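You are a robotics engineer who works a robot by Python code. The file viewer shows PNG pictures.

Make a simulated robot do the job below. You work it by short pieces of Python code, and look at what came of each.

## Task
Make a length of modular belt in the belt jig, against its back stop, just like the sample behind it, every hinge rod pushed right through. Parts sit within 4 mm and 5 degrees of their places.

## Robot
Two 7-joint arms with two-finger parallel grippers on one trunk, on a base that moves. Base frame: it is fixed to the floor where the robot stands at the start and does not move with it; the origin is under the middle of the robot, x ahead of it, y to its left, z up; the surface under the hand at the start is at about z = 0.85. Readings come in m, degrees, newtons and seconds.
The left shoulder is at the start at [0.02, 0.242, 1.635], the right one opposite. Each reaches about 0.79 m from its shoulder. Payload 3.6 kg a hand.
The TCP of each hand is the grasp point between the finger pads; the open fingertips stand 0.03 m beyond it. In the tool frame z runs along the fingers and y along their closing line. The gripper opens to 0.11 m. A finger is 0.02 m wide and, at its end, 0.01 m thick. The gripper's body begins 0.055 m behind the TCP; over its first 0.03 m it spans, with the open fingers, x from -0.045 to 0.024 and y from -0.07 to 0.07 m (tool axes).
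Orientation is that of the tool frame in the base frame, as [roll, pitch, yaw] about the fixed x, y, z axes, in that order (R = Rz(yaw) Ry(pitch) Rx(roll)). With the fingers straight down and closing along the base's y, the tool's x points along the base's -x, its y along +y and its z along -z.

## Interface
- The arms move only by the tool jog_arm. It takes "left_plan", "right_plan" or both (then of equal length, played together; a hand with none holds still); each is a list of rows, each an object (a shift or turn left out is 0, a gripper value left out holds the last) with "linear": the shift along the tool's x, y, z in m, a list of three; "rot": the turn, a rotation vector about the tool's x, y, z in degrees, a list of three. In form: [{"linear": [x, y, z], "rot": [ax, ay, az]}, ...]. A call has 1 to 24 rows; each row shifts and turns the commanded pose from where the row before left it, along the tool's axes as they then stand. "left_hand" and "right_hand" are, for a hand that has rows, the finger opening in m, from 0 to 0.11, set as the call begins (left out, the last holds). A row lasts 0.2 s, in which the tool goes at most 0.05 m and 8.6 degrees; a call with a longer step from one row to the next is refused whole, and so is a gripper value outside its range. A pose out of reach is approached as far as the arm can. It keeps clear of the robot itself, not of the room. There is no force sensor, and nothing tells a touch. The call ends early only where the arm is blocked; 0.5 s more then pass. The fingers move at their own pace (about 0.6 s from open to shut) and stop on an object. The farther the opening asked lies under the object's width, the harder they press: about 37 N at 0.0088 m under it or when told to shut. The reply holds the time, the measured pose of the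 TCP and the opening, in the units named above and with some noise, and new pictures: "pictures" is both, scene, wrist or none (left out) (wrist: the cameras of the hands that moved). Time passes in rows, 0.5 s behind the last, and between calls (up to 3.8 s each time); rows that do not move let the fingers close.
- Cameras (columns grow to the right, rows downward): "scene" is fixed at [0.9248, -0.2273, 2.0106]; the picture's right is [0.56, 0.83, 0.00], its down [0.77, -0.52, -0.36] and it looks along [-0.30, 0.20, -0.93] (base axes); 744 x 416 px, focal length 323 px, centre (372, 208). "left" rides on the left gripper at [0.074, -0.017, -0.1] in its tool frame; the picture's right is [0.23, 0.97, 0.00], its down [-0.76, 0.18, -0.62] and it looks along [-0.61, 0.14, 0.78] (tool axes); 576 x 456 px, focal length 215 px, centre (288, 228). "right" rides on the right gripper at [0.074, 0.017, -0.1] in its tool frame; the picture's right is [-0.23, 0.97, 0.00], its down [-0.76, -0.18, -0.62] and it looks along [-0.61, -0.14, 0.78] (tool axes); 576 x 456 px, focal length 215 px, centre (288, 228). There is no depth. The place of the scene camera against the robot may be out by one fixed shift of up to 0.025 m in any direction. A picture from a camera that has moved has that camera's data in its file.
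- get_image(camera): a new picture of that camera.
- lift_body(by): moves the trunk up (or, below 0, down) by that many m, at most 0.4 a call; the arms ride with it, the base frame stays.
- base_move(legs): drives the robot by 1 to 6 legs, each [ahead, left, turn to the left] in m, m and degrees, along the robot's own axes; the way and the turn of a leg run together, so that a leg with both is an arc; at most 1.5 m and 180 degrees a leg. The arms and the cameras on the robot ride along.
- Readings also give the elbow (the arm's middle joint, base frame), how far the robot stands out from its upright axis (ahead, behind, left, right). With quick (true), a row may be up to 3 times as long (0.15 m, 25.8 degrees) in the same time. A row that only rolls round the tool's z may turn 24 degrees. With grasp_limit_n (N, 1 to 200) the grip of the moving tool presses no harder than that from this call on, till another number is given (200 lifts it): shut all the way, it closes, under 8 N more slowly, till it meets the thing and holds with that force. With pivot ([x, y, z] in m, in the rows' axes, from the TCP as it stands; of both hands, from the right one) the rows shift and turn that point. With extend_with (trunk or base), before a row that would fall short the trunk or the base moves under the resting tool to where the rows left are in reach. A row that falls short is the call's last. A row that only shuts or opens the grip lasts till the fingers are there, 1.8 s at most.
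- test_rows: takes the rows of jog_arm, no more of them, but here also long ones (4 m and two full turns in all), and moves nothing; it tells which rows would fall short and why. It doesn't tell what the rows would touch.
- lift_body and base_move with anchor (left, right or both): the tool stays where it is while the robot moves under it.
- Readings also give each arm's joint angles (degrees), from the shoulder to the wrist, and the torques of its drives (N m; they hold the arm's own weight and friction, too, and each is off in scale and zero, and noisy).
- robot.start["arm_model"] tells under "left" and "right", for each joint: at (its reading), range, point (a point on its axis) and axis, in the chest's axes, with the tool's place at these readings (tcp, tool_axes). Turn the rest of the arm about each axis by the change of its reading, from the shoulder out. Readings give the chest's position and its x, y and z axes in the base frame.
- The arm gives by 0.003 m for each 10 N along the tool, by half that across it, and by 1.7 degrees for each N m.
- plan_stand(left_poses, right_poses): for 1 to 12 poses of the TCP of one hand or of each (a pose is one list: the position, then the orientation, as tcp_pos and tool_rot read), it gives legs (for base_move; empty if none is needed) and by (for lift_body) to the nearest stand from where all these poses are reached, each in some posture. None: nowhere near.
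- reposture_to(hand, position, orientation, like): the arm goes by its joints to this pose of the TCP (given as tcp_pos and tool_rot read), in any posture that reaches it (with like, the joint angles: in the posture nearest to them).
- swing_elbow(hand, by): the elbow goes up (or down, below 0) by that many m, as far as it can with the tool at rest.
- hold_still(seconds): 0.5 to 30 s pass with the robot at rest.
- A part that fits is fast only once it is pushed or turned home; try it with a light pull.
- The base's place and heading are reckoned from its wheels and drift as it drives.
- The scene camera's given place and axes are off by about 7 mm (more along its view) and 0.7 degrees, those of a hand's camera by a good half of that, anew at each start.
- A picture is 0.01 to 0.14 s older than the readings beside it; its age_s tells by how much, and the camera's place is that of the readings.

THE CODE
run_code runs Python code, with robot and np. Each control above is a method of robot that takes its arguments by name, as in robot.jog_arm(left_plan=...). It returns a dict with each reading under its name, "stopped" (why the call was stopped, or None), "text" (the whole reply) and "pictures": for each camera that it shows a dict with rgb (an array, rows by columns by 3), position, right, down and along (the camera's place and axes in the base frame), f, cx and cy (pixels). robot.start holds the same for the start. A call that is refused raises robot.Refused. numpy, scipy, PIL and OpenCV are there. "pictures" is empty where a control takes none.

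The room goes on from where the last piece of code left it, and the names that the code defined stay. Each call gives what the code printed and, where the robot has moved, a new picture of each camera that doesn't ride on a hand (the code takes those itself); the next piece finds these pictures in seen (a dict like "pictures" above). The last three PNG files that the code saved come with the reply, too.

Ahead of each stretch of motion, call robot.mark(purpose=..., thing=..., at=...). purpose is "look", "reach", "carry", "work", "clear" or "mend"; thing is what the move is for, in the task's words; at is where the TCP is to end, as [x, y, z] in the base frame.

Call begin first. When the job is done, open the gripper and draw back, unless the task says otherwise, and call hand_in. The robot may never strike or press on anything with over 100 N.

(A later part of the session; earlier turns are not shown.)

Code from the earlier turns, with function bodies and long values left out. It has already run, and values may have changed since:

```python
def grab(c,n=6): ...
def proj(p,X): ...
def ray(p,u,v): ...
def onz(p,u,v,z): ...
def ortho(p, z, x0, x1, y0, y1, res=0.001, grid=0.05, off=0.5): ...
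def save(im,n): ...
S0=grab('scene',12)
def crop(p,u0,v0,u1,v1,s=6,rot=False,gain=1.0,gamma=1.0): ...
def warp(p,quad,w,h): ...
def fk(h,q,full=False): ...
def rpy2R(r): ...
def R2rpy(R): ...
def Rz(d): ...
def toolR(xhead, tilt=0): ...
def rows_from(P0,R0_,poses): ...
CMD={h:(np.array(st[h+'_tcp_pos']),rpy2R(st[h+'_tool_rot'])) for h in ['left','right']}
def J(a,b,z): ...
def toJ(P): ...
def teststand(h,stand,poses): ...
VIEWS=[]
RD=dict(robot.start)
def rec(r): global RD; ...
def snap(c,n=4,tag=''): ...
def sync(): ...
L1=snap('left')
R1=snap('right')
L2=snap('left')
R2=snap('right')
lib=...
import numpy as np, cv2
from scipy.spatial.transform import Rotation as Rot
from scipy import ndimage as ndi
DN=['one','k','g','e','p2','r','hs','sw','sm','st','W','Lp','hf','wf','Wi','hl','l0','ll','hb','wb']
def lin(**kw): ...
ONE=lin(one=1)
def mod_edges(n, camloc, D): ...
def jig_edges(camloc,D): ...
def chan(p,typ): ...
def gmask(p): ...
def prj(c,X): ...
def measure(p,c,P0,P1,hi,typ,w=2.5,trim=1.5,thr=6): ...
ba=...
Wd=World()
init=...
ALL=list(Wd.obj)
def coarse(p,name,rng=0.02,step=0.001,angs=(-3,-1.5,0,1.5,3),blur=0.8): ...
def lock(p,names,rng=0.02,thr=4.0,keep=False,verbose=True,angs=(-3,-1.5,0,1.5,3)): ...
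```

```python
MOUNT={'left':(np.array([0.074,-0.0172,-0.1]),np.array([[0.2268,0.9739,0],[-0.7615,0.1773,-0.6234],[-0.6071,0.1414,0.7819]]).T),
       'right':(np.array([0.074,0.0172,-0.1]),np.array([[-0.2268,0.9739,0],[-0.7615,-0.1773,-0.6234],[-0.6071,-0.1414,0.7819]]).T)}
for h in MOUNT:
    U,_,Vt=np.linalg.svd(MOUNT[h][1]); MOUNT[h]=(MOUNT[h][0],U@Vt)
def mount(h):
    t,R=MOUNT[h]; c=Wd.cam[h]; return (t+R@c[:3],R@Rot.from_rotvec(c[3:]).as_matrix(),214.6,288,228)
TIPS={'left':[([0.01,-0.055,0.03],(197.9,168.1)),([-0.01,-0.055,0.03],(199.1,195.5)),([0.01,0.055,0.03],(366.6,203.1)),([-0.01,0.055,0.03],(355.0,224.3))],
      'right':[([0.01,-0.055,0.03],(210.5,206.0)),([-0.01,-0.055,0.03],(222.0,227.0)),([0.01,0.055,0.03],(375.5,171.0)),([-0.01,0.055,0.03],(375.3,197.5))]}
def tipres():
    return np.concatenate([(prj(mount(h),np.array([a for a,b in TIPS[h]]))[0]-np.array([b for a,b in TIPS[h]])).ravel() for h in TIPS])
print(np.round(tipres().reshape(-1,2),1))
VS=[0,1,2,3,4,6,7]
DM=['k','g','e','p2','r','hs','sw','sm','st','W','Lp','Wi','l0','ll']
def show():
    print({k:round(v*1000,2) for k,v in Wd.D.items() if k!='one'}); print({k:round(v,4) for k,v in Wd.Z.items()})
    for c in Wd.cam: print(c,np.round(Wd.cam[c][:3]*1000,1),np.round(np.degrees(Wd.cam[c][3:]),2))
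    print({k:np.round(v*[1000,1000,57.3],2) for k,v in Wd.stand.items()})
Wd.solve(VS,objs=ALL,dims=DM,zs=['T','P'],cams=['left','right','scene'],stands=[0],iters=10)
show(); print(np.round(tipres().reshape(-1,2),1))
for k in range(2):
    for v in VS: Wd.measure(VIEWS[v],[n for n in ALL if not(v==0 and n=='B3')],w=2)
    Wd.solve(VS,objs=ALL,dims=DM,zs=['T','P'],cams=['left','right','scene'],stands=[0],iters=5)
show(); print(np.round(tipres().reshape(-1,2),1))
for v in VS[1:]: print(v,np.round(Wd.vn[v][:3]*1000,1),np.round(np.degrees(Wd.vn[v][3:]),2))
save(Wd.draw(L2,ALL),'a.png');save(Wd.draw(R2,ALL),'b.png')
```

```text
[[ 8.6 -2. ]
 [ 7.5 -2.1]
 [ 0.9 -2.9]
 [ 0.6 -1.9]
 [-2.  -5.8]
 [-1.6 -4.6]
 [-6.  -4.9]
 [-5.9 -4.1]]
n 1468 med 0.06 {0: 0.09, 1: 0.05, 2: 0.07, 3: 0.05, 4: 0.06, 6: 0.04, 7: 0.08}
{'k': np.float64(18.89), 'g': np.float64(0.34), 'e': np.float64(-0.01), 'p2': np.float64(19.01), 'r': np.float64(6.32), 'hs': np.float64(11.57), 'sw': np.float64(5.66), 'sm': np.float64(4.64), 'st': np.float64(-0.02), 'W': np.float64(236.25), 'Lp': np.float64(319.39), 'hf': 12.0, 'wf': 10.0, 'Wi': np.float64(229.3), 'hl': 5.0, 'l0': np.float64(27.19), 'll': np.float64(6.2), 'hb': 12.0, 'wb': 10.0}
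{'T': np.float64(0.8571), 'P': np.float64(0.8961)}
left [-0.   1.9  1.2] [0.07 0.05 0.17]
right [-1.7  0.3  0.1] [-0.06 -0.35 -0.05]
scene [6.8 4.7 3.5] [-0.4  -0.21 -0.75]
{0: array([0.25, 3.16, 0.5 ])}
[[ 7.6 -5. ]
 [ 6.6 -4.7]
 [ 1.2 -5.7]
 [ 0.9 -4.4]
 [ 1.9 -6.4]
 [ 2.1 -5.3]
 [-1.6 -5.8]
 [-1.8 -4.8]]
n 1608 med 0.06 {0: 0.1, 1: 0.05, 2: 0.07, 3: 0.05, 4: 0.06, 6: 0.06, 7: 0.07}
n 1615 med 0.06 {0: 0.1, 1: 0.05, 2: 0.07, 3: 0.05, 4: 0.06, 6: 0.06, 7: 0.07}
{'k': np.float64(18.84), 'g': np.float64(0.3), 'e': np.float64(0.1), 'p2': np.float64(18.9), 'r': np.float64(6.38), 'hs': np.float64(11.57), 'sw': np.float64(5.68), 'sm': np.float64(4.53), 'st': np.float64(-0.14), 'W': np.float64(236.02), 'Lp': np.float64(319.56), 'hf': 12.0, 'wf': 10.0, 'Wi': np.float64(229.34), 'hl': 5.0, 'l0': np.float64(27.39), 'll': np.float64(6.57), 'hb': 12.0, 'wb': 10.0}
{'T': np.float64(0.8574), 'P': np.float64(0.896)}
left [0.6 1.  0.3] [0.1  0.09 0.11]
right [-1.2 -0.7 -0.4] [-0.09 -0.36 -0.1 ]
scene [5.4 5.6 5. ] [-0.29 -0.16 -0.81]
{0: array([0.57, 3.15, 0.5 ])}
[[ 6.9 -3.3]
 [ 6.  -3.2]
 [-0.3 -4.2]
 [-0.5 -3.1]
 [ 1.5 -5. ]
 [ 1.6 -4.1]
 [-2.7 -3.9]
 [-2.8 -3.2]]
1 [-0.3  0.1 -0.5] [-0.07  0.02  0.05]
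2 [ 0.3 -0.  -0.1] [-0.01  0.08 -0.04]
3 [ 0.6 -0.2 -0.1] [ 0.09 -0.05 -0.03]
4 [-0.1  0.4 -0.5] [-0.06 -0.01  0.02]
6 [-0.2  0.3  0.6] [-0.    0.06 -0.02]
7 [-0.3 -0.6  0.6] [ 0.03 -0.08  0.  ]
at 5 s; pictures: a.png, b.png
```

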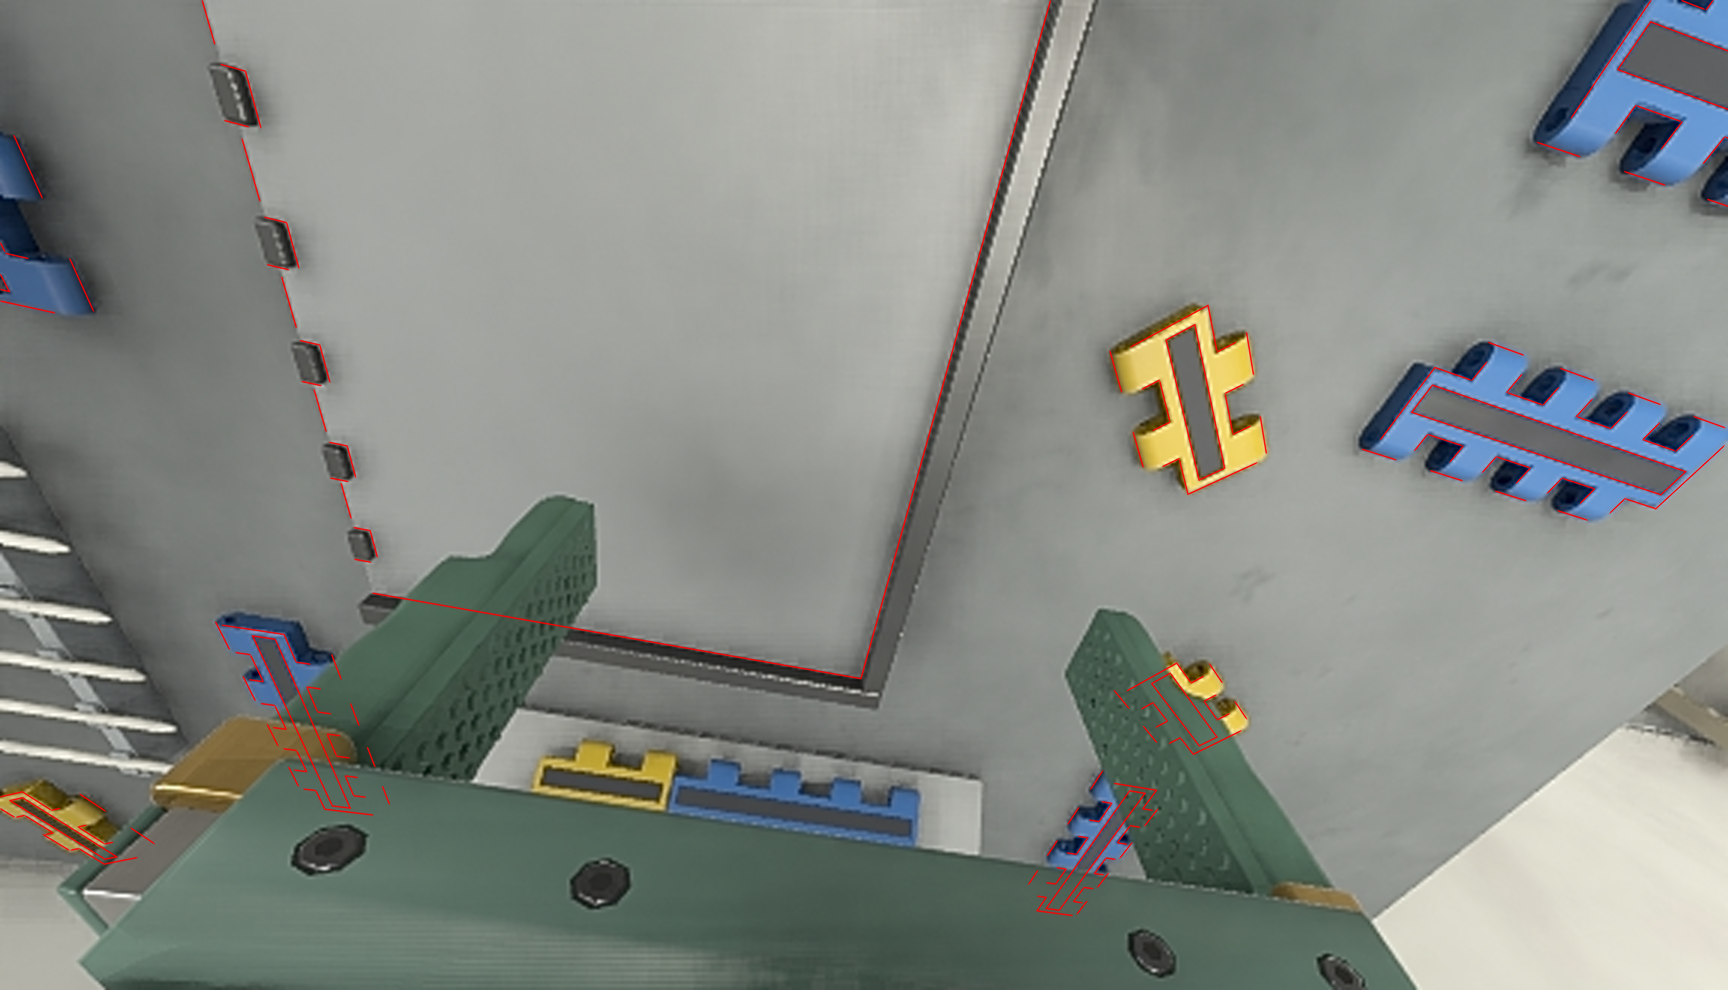

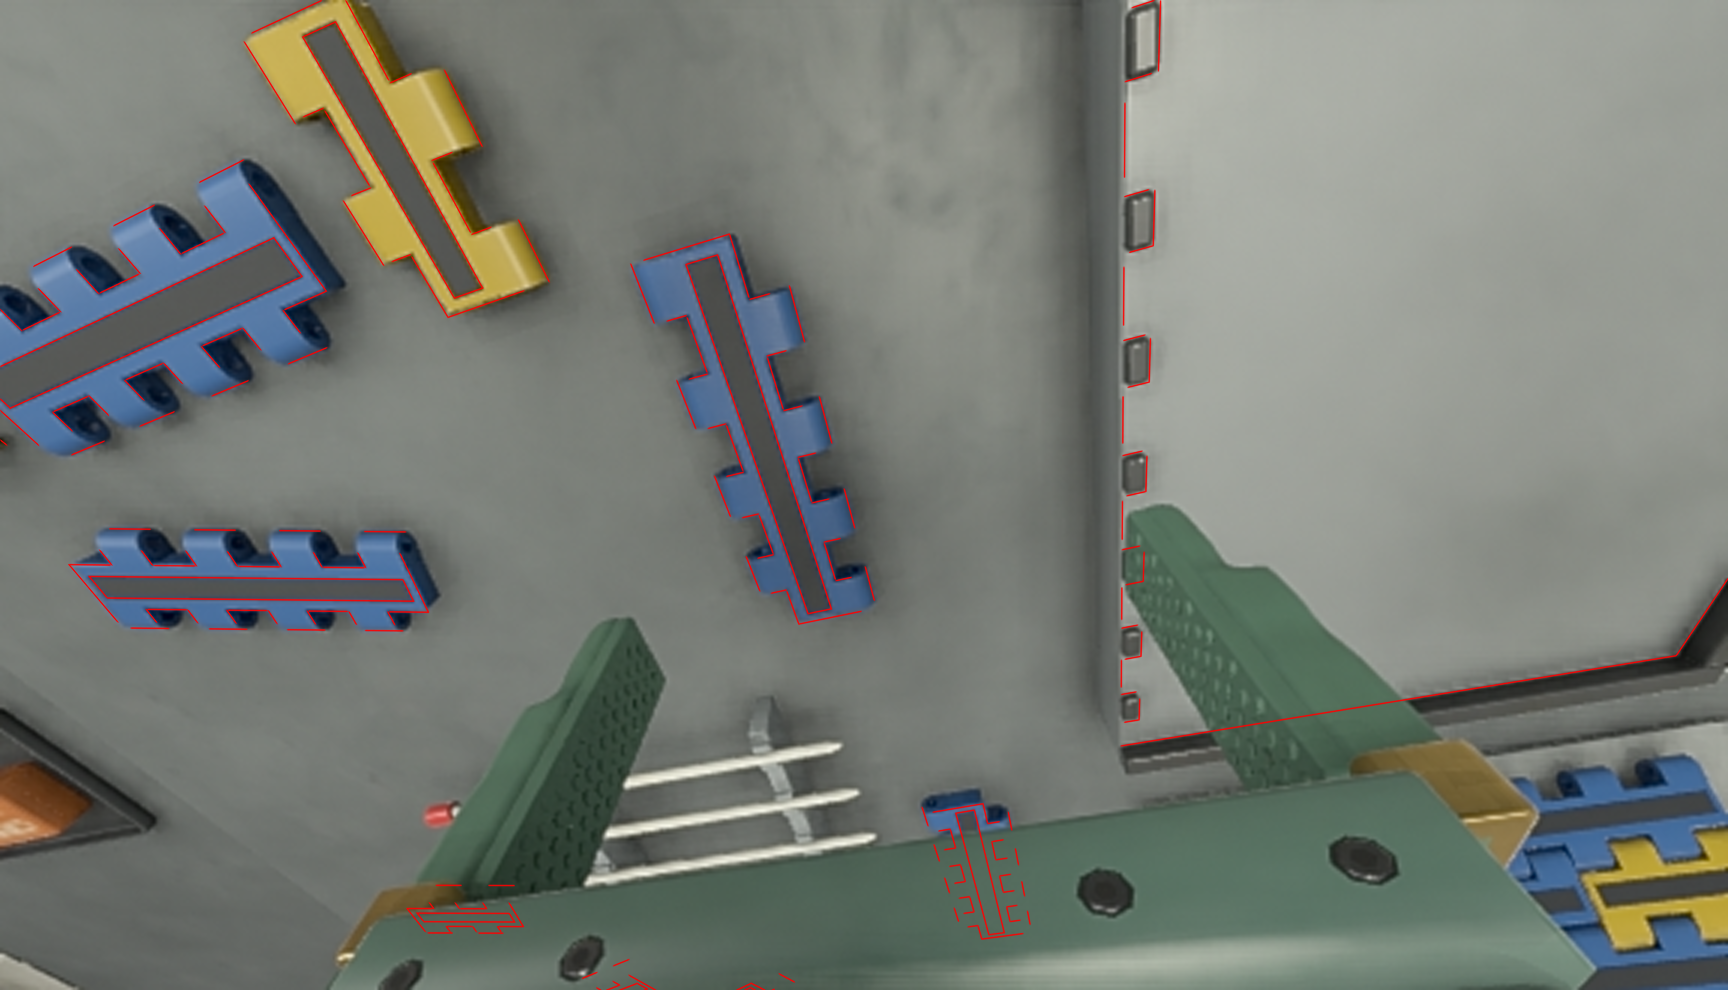

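```python
for h in TIPS:
    t,R,f,cx,cy=mount(h)
    for a,(u,v) in TIPS[h]:
        d=R@np.array([(u-cx)/f,(v-cy)/f,1]); 
        print(h,a,'at y:',np.round(1000*(t+d*(a[1]-t[1])/d[1]),1),' at z=30:',np.round(1000*(t+d*(0.03-t[2])/d[2]),1),' at z=25:',np.round(1000*(t+d*(0.025-t[2])/d[2]),1))
for n,o in Wd.obj.items(): print(n,np.round(o['p'][:2],4),round(np.degrees(o['p'][2]),2))
print([(q[1],round(s*1000,2)) for q,s in zip(Wd.par,Wd.sd) if isinstance(q[1],str)])
print([round(s*1000,2) for q,s in zip(Wd.par,Wd.sd) if q[0] is Wd.cam['left']])
save(np.hstack([crop(R2,0,30,130,170,8,gamma=0.5),crop(L2,490,0,576,140,8,gamma=0.5)]),'a.png')
save(crop(R1,160,180,320,300,10,gamma=0.9),'b.png')
save(crop(L1,0,100,130,240,10,gamma=0.9),'c.png')
```

```text
left [0.01, -0.055, 0.03] at y: [ 13.4 -55.   17. ]  at z=30: [  6.8 -59.3  30. ]  at z=25: [  9.3 -57.7  25. ]
left [-0.01, -0.055, 0.03] at y: [ -5.3 -55.   17.7]  at z=30: [-13.5 -59.   30. ]  at z=25: [-10.2 -57.4  25. ]
left [0.01, 0.055, 0.03] at y: [ 8.5 55.  26.9]  at z=30: [ 6.9 56.8 30. ]  at z=25: [ 9.4 54.  25. ]
left [-0.01, 0.055, 0.03] at y: [-10.8  55.   27.1]  at z=30: [-12.6  56.6  30. ]  at z=25: [-9.3 53.8 25. ]
right [0.01, -0.055, 0.03] at y: [  9.  -55.   24.9]  at z=30: [  6.4 -57.9  30. ]  at z=25: [  9. -55.  25.]
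right [-0.01, -0.055, 0.03] at y: [-10. -55.  25.]  at z=30: [-13.4 -57.8  30. ]  at z=25: [-10. -55.  25.]
right [0.01, 0.055, 0.03] at y: [ 9.8 55.  24.5]  at z=30: [ 6.9 56.7 30. ]  at z=25: [ 9.6 55.2 25. ]
right [-0.01, 0.055, 0.03] at y: [-8.9 55.  23.8]  at z=30: [-13.1  56.9  30. ]  at z=25: [-9.7 55.4 25. ]
B1 [0.4148 0.4845] 10.47
B2 [0.3097 0.4467] 13.27
B3 [0.7442 0.4869] -77.09
B4 [ 0.5203 -0.3594] 16.88
B5 [ 0.571  -0.1377] -77.03
B6 [ 0.6257 -0.3804] -1.2
B7 [ 0.8515 -0.0243] -75.69
Y1 [0.4721 0.3308] -35.37
Y2 [0.6068 0.4494] -23.16
Y3 [ 0.5386 -0.4899] -65.92
Y4 [ 0.4786 -0.2438] -75.34
Y5 [ 0.897 -0.391] -0.58
Y6 [ 1.0169 -0.3144] 33.26
Y7 [ 1.0301 -0.1813] -49.67
J [0.6499 0.2551] 13.05
[('k', np.float64(0.09)), ('g', np.float64(0.07)), ('e', np.float64(0.14)), ('p2', np.float64(0.09)), ('r', np.float64(0.07)), ('hs', np.float64(0.08)), ('sw', np.float64(0.04)), ('sm', np.float64(0.14)), ('st', np.float64(0.12)), ('W', np.float64(1.0)), ('Lp', np.float64(1.36)), ('Wi', np.float64(0.97)), ('l0', np.float64(0.44)), ('ll', np.float64(0.15)), ('T', np.float64(2.64)), ('P', np.float64(2.53))]
[np.float64(2.09), np.float64(2.09), np.float64(2.09), np.float64(1.68), np.float64(2.28), np.float64(2.66)]
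at 5 s; pictures: a.png, b.png, c.png
```

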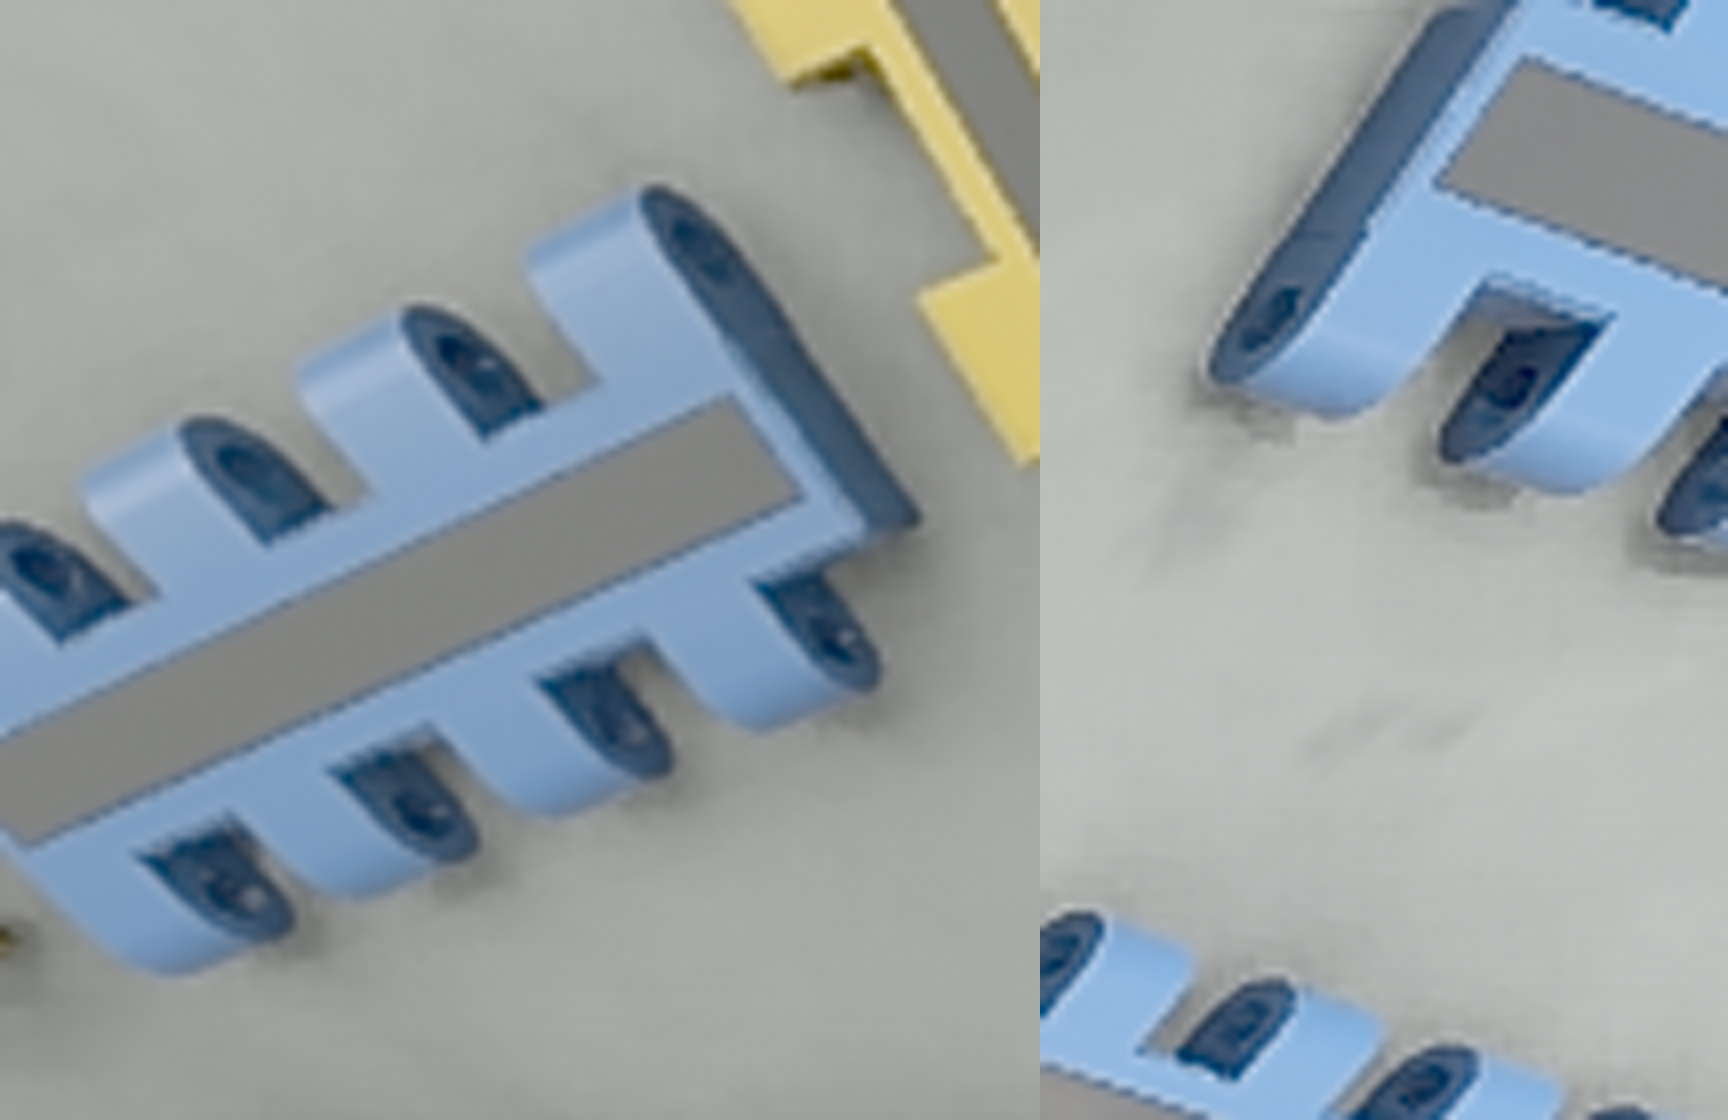

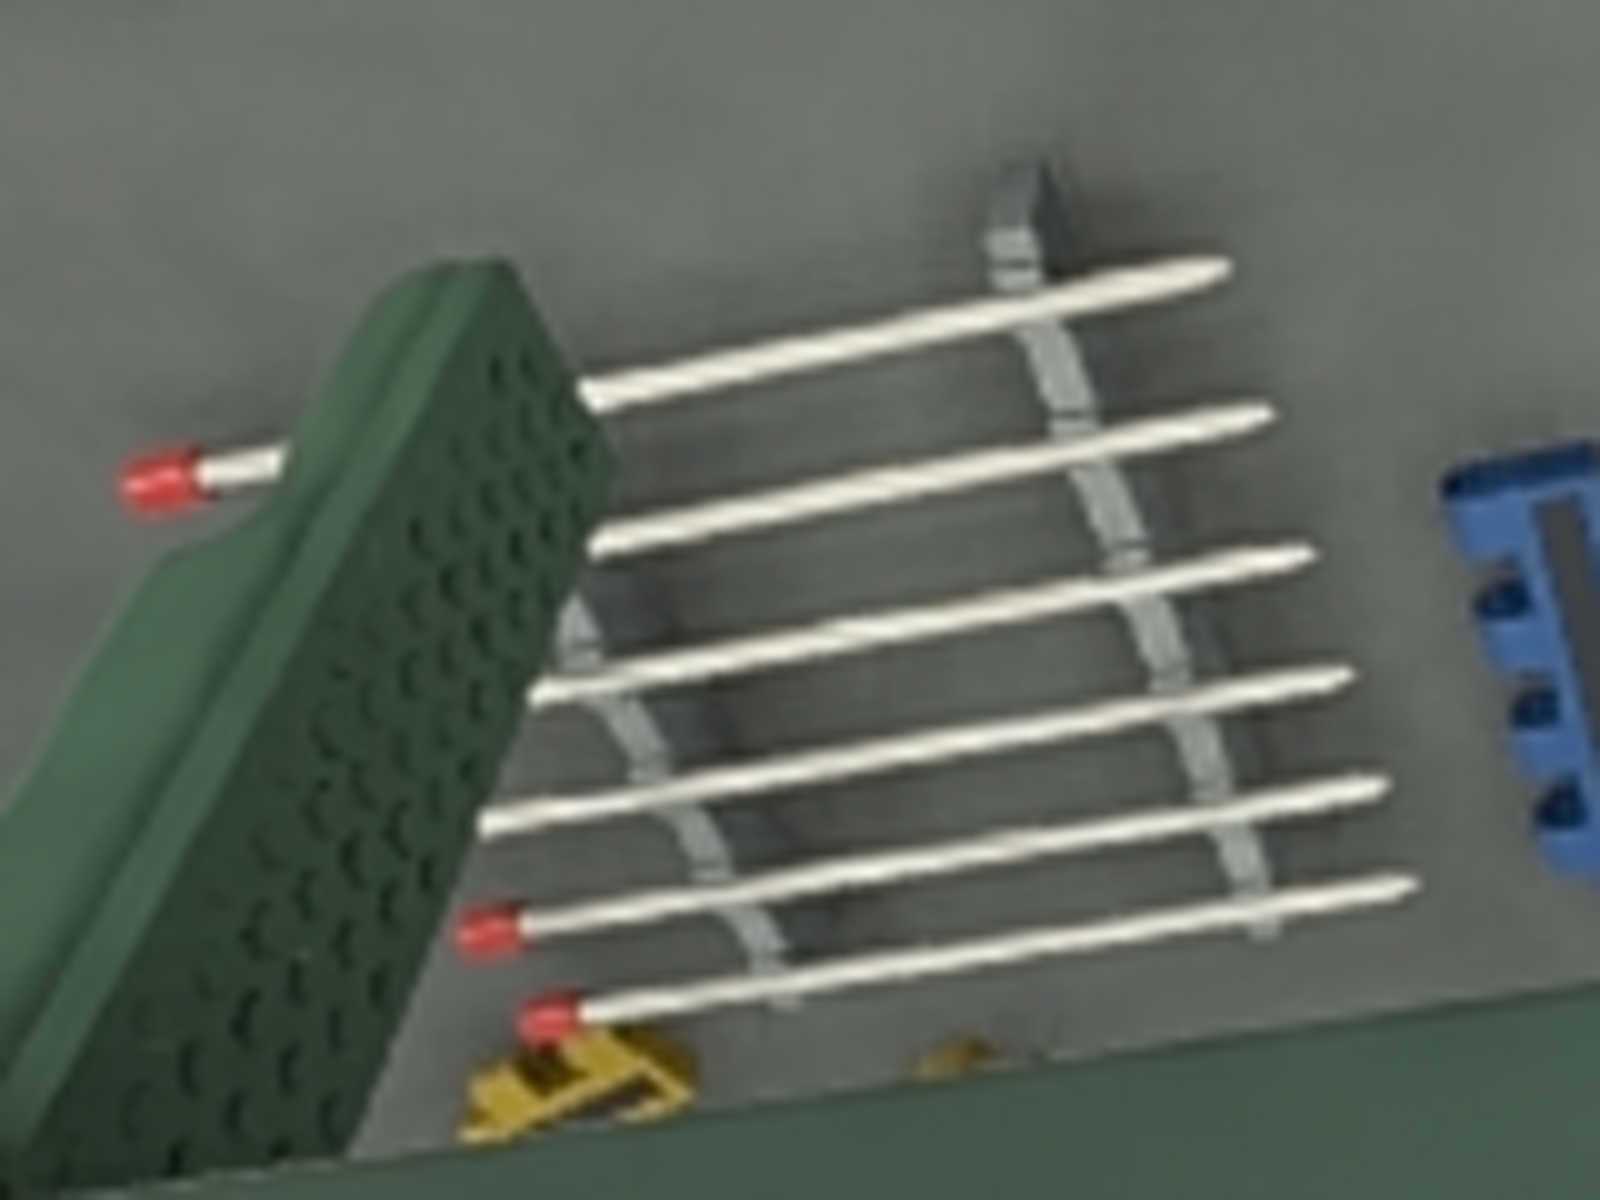

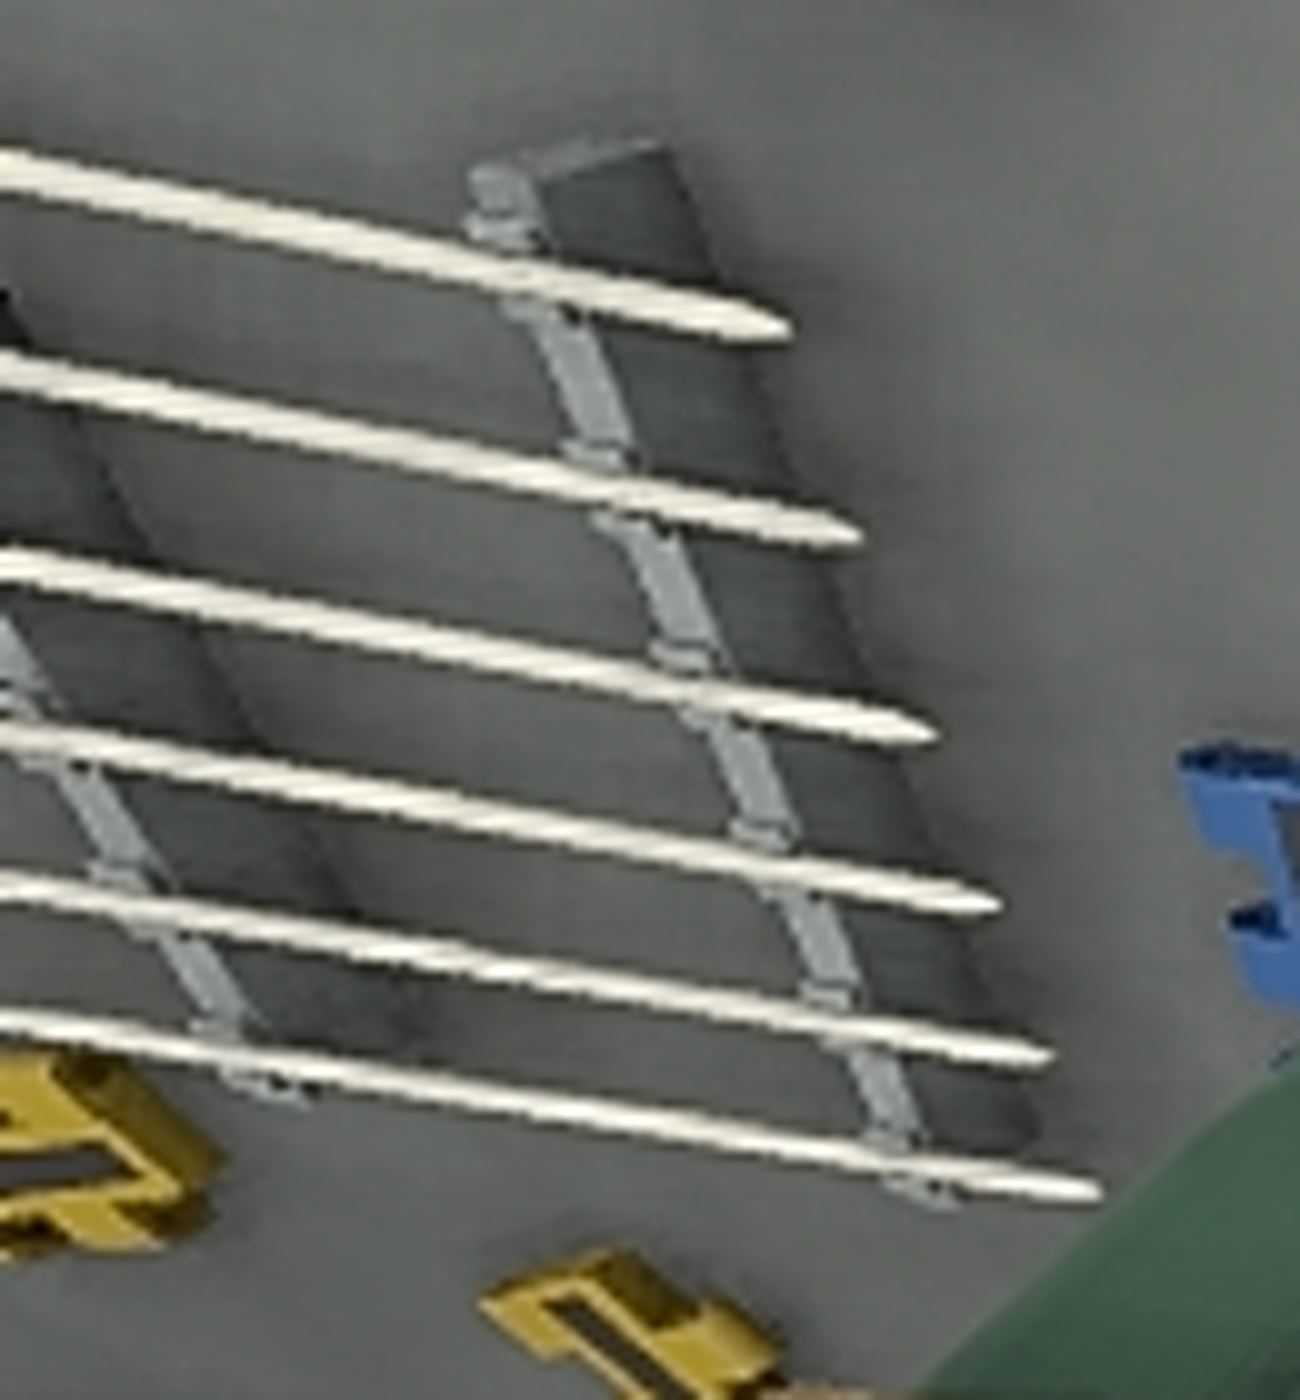

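```python
lib=lib.replace("out.append((C[idx].mean(0)+off*nr,min(1,len(idx)/10)**0.5,off,gm[i]))","out.append((C[idx].mean(0)+off*nr,min(1,len(idx)/10)**0.5,off,gm[i],nr))")
lib=lib.replace("    return E\ndef jig_edges","""    for s in (1,-1):
        if s*camloc[1]>n/2*D['k']+0.25*camloc[2]:
            u=s*lin(k=n/2,e=-1); add([-hs,u,0*ONE],[hs,u,0*ONE],[0,0,1],'bot')
    return E
def jig_edges""")
exec(lib)
ba=ba.replace("M.append((nm,C,q[0],q[1],kind,q[2]))","M.append((nm,C,q[0],q[1],kind,q[2],q[4],ty))")
ba=ba.replace("'lugend':0.5}","'lugend':0.5,'bot':0.4}")
ba=ba.replace("np.array([m[3]*wk[m[4]] for m in M])","np.array([m[3]*wk[m[4]] for m in M]),np.array([m[6] for m in M]),np.array(['BYJ'.index(m[7]) for m in M])")
ba=ba.replace("names,oi,C,uv,w=pk; c=s.campose(VIEWS[vid])","names,oi,C,uv,w,nr,ty=pk; c=s.campose(VIEWS[vid]); uv=uv+nr*s.bias[VIEWS[vid]['cam']][ty][:,None]")
ba=ba.replace("        for k in stands:","        for c in cams:\n            for i in range(3): par.append((s.bias[c],i,0,0.3,[v for v in vids if VIEWS[v]['cam']==c]))\n        for k in stands:")
exec(ba); Wd.__class__=World; Wd.bias={c:np.zeros(3) for c in Wd.cam}
for h in TIPS: TIPS[h]=[([a[0]*0.98,a[1],0.025],b) for a,b in TIPS[h]]
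DM=['k','g','e','p2','r','hs','sw','sm','W','Lp','Wi','l0','ll','hl']; Wd.D['st']=0.0001
def full(VS,objs=None,n=2,stands=[0]):
    for k in range(n):
        for v in VS: Wd.measure(VIEWS[v],USE[v],w=2)
        Wd.solve(VS,objs=objs or sorted({n for v in VS for n in USE[v]}),dims=DM,zs=['T','P'],cams=['left','right','scene'],stands=stands,iters=4,extra=lambda:tipres()/0.5,verbose=(k==n-1))
USE={v:[n for n in ALL if not(v==0 and n=='B3')] for v in VS}
full(VS); 
def show():
    print({k:round(float(v)*1000,2) for k,v in Wd.D.items() if k!='one'}); print({k:round(float(v),4) for k,v in Wd.Z.items()})
    for c in Wd.cam: print(c,np.round(Wd.cam[c][:3]*1000,1),np.round(np.degrees(Wd.cam[c][3:]),2),np.round(Wd.bias[c],2))
    print({k:np.round(v*[1000,1000,57.3],2) for k,v in Wd.stand.items()})
show(); print(np.round(tipres(),1))
print([(q[1],round(float(s)*1000,2)) for q,s in zip(Wd.par,Wd.sd) if isinstance(q[1],str)])
for n,o in Wd.obj.items(): print(n,np.round(o['p'][:2],4),round(np.degrees(o['p'][2]),2))
def J(a,b,z=0):
    t,R=Wd.opose('J'); return t+R@np.array([a,b,z])
def toJ(P):
    t,R=Wd.opose('J'); return R.T@(np.asarray(P)-t)
def test(h,poses):
    return robot.test_rows(**{h+'_plan':rows_from(*CMD[h],poses)})['text']
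for h in ['left','right']:
    P,R=CMD[h]
    print(h,test(h,[(P+[0,0,dz],R) for dz in np.arange(0.03,0.26,0.03)]))
print(test('left',[(np.array([0.415,0.4845,z]),toolR(100.5)) for z in [0.96,0.885,0.96,1.0,1.05,1.1,1.15,1.2]]))
print(test('right',[(np.array([0.5386,-0.49,z]),toolR(204)) for z in [0.96,0.885,0.96,1.0,1.05,1.1,1.15,1.2]]))
```

```text
n 1639 med 0.05 {0: 0.06, 1: 0.05, 2: 0.04, 3: 0.04, 4: 0.04, 6: 0.06, 7: 0.07}
{'k': 18.93, 'g': 0.7, 'e': 0.55, 'p2': 18.97, 'r': 6.08, 'hs': 11.31, 'sw': 6.0, 'sm': 4.2, 'st': 0.1, 'W': 236.63, 'Lp': 320.4, 'hf': 12.0, 'wf': 10.0, 'Wi': 230.05, 'hl': 5.51, 'l0': 27.27, 'll': 6.77, 'hb': 12.0, 'wb': 10.0}
{'T': 0.8552, 'P': 0.8938}
left [2.6 1.  2. ] [0.11 0.   0.21] [0.22 0.23 0.07]
right [-1.3 -1.  -0.2] [-0.09 -0.39  0.03] [0.3  0.3  0.33]
scene [5.2 5.8 1.6] [-0.32 -0.11 -0.71] [0.25 0.31 0.06]
{0: array([-0.88,  2.98,  0.51])}
[ 0.4 -0.3  0.1  0.1  0.  -0.5 -0.4  0.7 -0.3 -0.4  0.1  0.3  0.2 -0.2
 -0.1  0.5]
[('k', 0.07), ('g', 0.09), ('e', 0.14), ('p2', 0.07), ('r', 0.07), ('hs', 0.08), ('sw', 0.05), ('sm', 0.14), ('W', 0.7), ('Lp', 0.99), ('Wi', 0.7), ('l0', 0.57), ('ll', 0.22), ('hl', 0.81), ('T', 1.19), ('P', 1.07)]
B1 [0.4154 0.4878] 10.35
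B2 [0.3097 0.45  ] 13.14
B3 [0.7463 0.4895] -77.14
B4 [ 0.5198 -0.3606] 16.77
B5 [ 0.5712 -0.1377] -77.13
B6 [ 0.6256 -0.3817] -1.36
B7 [ 0.8534 -0.0242] -75.69
Y1 [0.4726 0.3333] -35.51
Y2 [0.6082 0.4523] -23.09
Y3 [ 0.5378 -0.4915] -66.03
Y4 [ 0.478  -0.2442] -75.43
Y5 [ 0.8983 -0.3929] -1.24
Y6 [ 1.0189 -0.316 ] 33.07
Y7 [ 1.0324 -0.1824] -50.1
J [0.6507 0.2566] 12.93
left every row is in reach
right every row is in reach
every row is in reach
every row is in reach
at 5 s; pictures: scene
```

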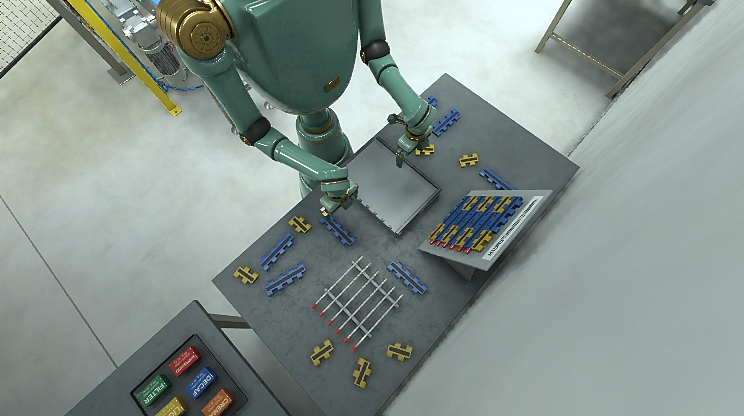

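```python
mot=r'''
def v2R(v): return rpy2R([180,0,v[3]])@Rot.from_euler('y',-v[4],degrees=True).as_matrix()@Rot.from_euler('x',v[5],degrees=True).as_matrix()
def R2v(P,R,h):
    e=Rot.from_matrix(R@np.eye(3)).as_matrix(); M=e
    # R = Rz(head) Rx(180) Ry(-tilt) Rx(roll) = Rz(head) Ry(tilt) Rx(180+roll)
    r,p,y=Rot.from_matrix(M).as_euler('xyz',degrees=True)
    mid=HEADMID[h]
    return np.array([*P,(y-mid+180)%360-180+mid,p,(r-180+180)%360-180])
HEADMID={'left':150,'right':250}
def cur(h): return R2v(*CMD[h],h)
def W(P,head,tilt=0,roll=0,v=0.24,r=0.03): return (np.array([*P,head,tilt,roll],float),v,r)
def traj(h,wps,acc=0.6,wmax=40.,start=None):
    pts=[cur(h) if start is None else start]+[w[0] for w in wps]; vs=[w[1] for w in wps]; rs=[0]+[w[2] for w in wps[:-1]]+[0]
    Ls=[max(np.linalg.norm(pts[i+1][:3]-pts[i][:3]),1e-6) for i in range(len(wps))]
    X=[pts[0]];V=[vs[0]]
    for i in range(len(wps)):
        a,b=pts[i],pts[i+1]
        f0=min(rs[i]/Ls[i],0.5 if rs[i+1]>0 else 0.9); f1=min(rs[i+1]/Ls[i],0.5 if rs[i]>0 else 0.9)
        for f in np.linspace(f0,1-f1,60)[1:]: X.append(a+f*(b-a)); V.append(vs[i])
        if i+1<len(wps) and rs[i+1]>0:
            c=pts[i+2]; g=min(rs[i+1]/Ls[i+1],0.5 if rs[i+2]>0 else 0.9)
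            p0=b+f1*(a-b); p2=b+g*(c-b)
            for t in np.linspace(0,1,30)[1:]: X.append((1-t)**2*p0+2*t*(1-t)*b+t*t*p2); V.append(vs[i]*(1-t)+vs[i+1]*t)
    X=np.array(X);V=np.array(V); d=np.diff(X,axis=0); ds=np.linalg.norm(d[:,:3],axis=1); da=np.linalg.norm(d[:,3:],axis=1)
    keep=np.r_[True,(ds>1e-9)|(da>1e-9)]; X=X[keep];V=V[keep]
    if len(X)<2: return [X[0]]
    d=np.diff(X,axis=0); ds=np.linalg.norm(d[:,:3],axis=1); da=np.linalg.norm(d[:,3:],axis=1)
    de=np.maximum(ds,da*0.24/wmax)   # path length with turning counted in
    vm=np.minimum(V[1:]*de/np.maximum(ds,1e-9),0.24)
    v=np.r_[0.04,vm]; v[-1]=min(v[-1],0.02)
    for i in range(1,len(v)): v[i]=min(v[i],np.sqrt(v[i-1]**2+2*acc*de[i-1]))
    for i in range(len(v)-2,-1,-1): v[i]=min(v[i],np.sqrt(v[i+1]**2+2*acc*de[i]))
    T=np.r_[0,np.cumsum(2*de/(v[1:]+v[:-1]))]; n=max(1,int(np.ceil(T[-1]/0.2)))
    ts=np.arange(1,n+1)*T[-1]/n
    return list(np.array([np.interp(ts,T,X[:,k]) for k in range(6)]).T)
def go(left=None,right=None,lw=None,rw=None,lwait=0,rwait=0,tail=0,dry=False,**kw):
    tr={}
    for h,wps,wait in (('left',left,lwait),('right',right,rwait)):
        if wps is not None: tr[h]=[cur(h)]*wait+(traj(h,wps) if len(wps) else [])
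    n=max(len(t) for t in tr.values())+tail
    for h in tr: tr[h]=tr[h]+[tr[h][-1] if tr[h] else cur(h)]*(n-len(tr[h]))
    if dry:
        out=[]
        for h in tr:
            t=tr[h]; t=t if len(t)<=24 else t[::-1][::2][::-1]
            out.append(h+f' ({n} rows): '+test(h,[(v[:3],v2R(v)) for v in t]))
        return '; '.join(out)
    for i0 in range(0,n,24):
        args=dict(kw)
        for h in tr:
            ps=[(v[:3],v2R(v)) for v in tr[h][i0:i0+24]]
            args[h+'_plan']=rows_from(*CMD[h],ps)
        if lw is not None and i0==0: args['left_hand']=lw
        if rw is not None and i0==0: args['right_hand']=rw
        r=rec(robot.jog_arm(**args))
        for h in tr:
            v=tr[h][min(i0+24,n)-1]; CMD[h]=(v[:3].copy(),v2R(v))
        extra=[l for l in r['text'].split('\n') if not l.startswith(('time','left_','right_','trunk travel','robot x','stands out','chest '))]
        if extra or r['stopped']:
            print('NOTE',extra,r['stopped']); 
            for h in tr: CMD[h]=(np.array(RD[h+'_tcp_pos']),rpy2R(RD[h+'_tool_rot']))
            break
    for h in tr:
        e=np.array(RD[h+'_tcp_pos'])-CMD[h][0]; er=np.degrees(Rot.from_matrix(rpy2R(RD[h+'_tool_rot'])@CMD[h][1].T).as_rotvec())
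        print(f't={RD["time"]} {h} rows={n} err mm',np.round(e*1000,1),'deg',np.round(er,2),'w',RD[h+'_width'],'q',RD[h+'_joint angles'],'chest z',RD['chest position'][2])
    return r
def truepose(p):
    c=Wd.campose(p); t,R=mount(p['cam'])[:2]; Rt=c[1]@R.T; return c[0]-Rt@t,Rt
def est(h,names,tag='',setcmd=True,vs=(0.0012,0.002),p=None):
    p=p or snap(h,4,tag); USE[p['id']]=list(names)
    for w in (5,3,2):
        Wd.measure(p,names,w=w); Wd.solve([p['id']],iters=3,verbose=(w==2),vs=vs)
    P,R=truepose(p)
    print('view',p['id'],'vn',np.round(Wd.vn[p['id']][:3]*1000,1),np.round(np.degrees(Wd.vn[p['id']][3:]),2),'true-cmd',np.round((P-CMD[h][0])*1000,1),np.round(np.degrees(Rot.from_matrix(R@CMD[h][1].T).as_rotvec()),2))
    if setcmd: CMD[h]=(P,R)
    return p
'''
open('mot.py','w').write(mot); exec(mot)
for h in CMD: print(cur(h),np.abs(v2R(cur(h))-CMD[h][1]).max())
print(np.abs(v2R([0,0,0,102.5,30,0])-toolR(102.5,30)).max())
def grasp_of(n,h,near):
    x,y,ps=Wd.obj[n]['p']; hd=np.degrees(ps)+90; hd=(hd-near+90)%180-90+near
    return np.array([x,y]),hd
gl,hl=grasp_of('B1','left',103); gr,hr=grasp_of('Y3','right',204); print(gl,hl,gr,hr)
wl=[W([*gl,1.06],hl)]; wr=[W([*gr,1.06],hr)]
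print(go(wl,wr,dry=True))
```

```text
[5.3140e-01 1.9970e-01 1.0596e+00 1.9260e+02 0.0000e+00 1.0000e-01] 6.38378239159465e-16
[ 5.5410e-01 -9.7500e-02  1.0243e+00  1.9260e+02 -2.0000e-01  0.0000e+00] 6.661338147750939e-16
0.0
[0.41543764 0.48778295] 100.34865060627187 [ 0.53780496 -0.49147008] 203.97422652894852
left (14 rows): every row is in reach; right (14 rows): every row is in reach
at 5 s; pictures: scene
```

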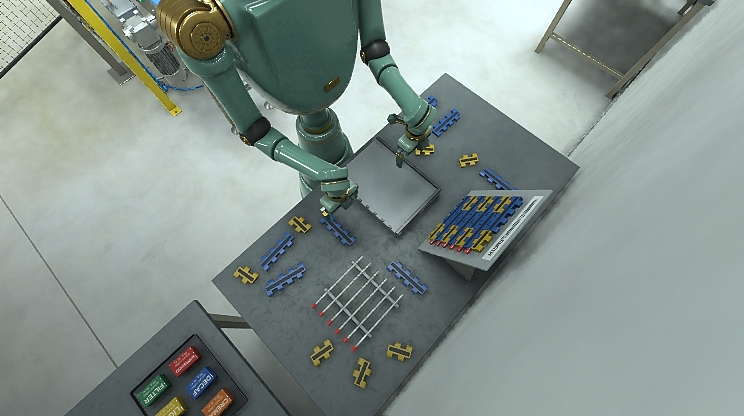

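```python
robot.mark(purpose='reach',thing='long blue and short yellow module of row 1',at=[*gl,0.883])
go(wl,wr,lw=0.066,rw=0.066)
LEFTM=['B1','B2','B3','Y1','Y2']; RIGHTM=['B4','B5','B6','B7','Y3','Y4','Y5','Y6','Y7']
a=est('left',LEFTM+['J'],'over B1',setcmd=False); b=est('right',RIGHTM,'over Y3',setcmd=False)
r=rec(robot.lift_body(by=-0.135)); sync(); print(r['text'])
c=est('left',LEFTM+['J'],'pre B1',setcmd=False); d=est('right',RIGHTM,'pre Y3',setcmd=False)
save(np.vstack([Wd.draw(a,LEFTM+['J'],sc=2),Wd.draw(b,RIGHTM,sc=2)]),'a.png');save(Wd.draw(c,LEFTM+['J']),'b.png');save(Wd.draw(d,RIGHTM),'c.png')
```

```text
NOTE ["left joints allow a turn about the tool's z of: [130.0, -260.0]", "right joints allow a turn about the tool's z of: [280.0, -170.0]"] None
t=8.2 left rows=14 err mm [0. 0. 0.] deg [0. 0. 0.] w 0.0666 q [3.5, 39.8, -10.1, 95.3, 75.6, -110.5, -45.4] chest z 1.5101
t=8.2 right rows=14 err mm [0. 0. 0.] deg [0. 0. 0.] w 0.066 q [-10.3, 37.2, 26.5, 83.5, 73.6, -110.1, -0.5] chest z 1.5101
n 217 med 0.057 {11: 0.06}
view 11 vn [1.3 0.1 1.4] [ 0.   -0.03 -0.04] true-cmd [ 2.4 -0.7 -0.2] [0.07 0.04 0.01]
n 199 med 0.088 {12: 0.09}
view 12 vn [ 0.5  1.3 -0.3] [ 0.06 -0.03  0.01] true-cmd [ 1.2 -0.2  1.2] [-0.02  0.    0.08]
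time: 10.5
left_tcp_pos: [0.4152, 0.4879, 0.927]
left_tool_rot: [-179.9, 0.0, 100.4]
left_width: 0.0666
left_joint angles: [12.9, 57.5, -34.2, 97.5, 81.6, -91.2, -40.2]
left_joint torques: [5.78, 9.82, 4.53, 2.39, -0.12, 0.21, -0.17]
left_elbow: [0.1374, 0.5231, 1.2022]
right_tcp_pos: [0.538, -0.4904, 0.9251]
right_tool_rot: [-180.0, 0.3, -156.3]
right_width: 0.066
right_joint angles: [-21.0, 57.2, 10.4, 85.0, 85.6, -86.9, 3.9]
right_joint torques: [4.5, 12.95, 5.21, 2.25, -0.08, -0.1, -0.04]
right_elbow: [0.2656, -0.4771, 1.2124]
trunk travel left (down, up): [-0.488, 0.275]
robot x, y, heading: [0.1607, 0.0206, 12.7]
stands out: [0.409, 0.321, 0.572, 0.64]
chest position: [0.1708, 0.0226, 1.375]
chest axes: [[0.9755, 0.2179, -0.0316], [-0.218, 0.9759, 0.0001], [0.0308, 0.0068, 0.9995]]
n 238 med 0.087 {13: 0.09}
view 13 vn [ 1.3 -0.3  0.1] [-0.07  0.07  0.04] true-cmd [ 0.6 -1.5  0.2] [ 0.1  -0.03  0.06]
n 146 med 0.107 {14: 0.11}
view 14 vn [ 0.6 -0.1 -0.6] [-0.    0.1   0.07] true-cmd [ 0.8 -0.4  1. ] [-0.01  0.05  0.1 ]
at 10 s; pictures: scene, a.png, b.png, c.png
```

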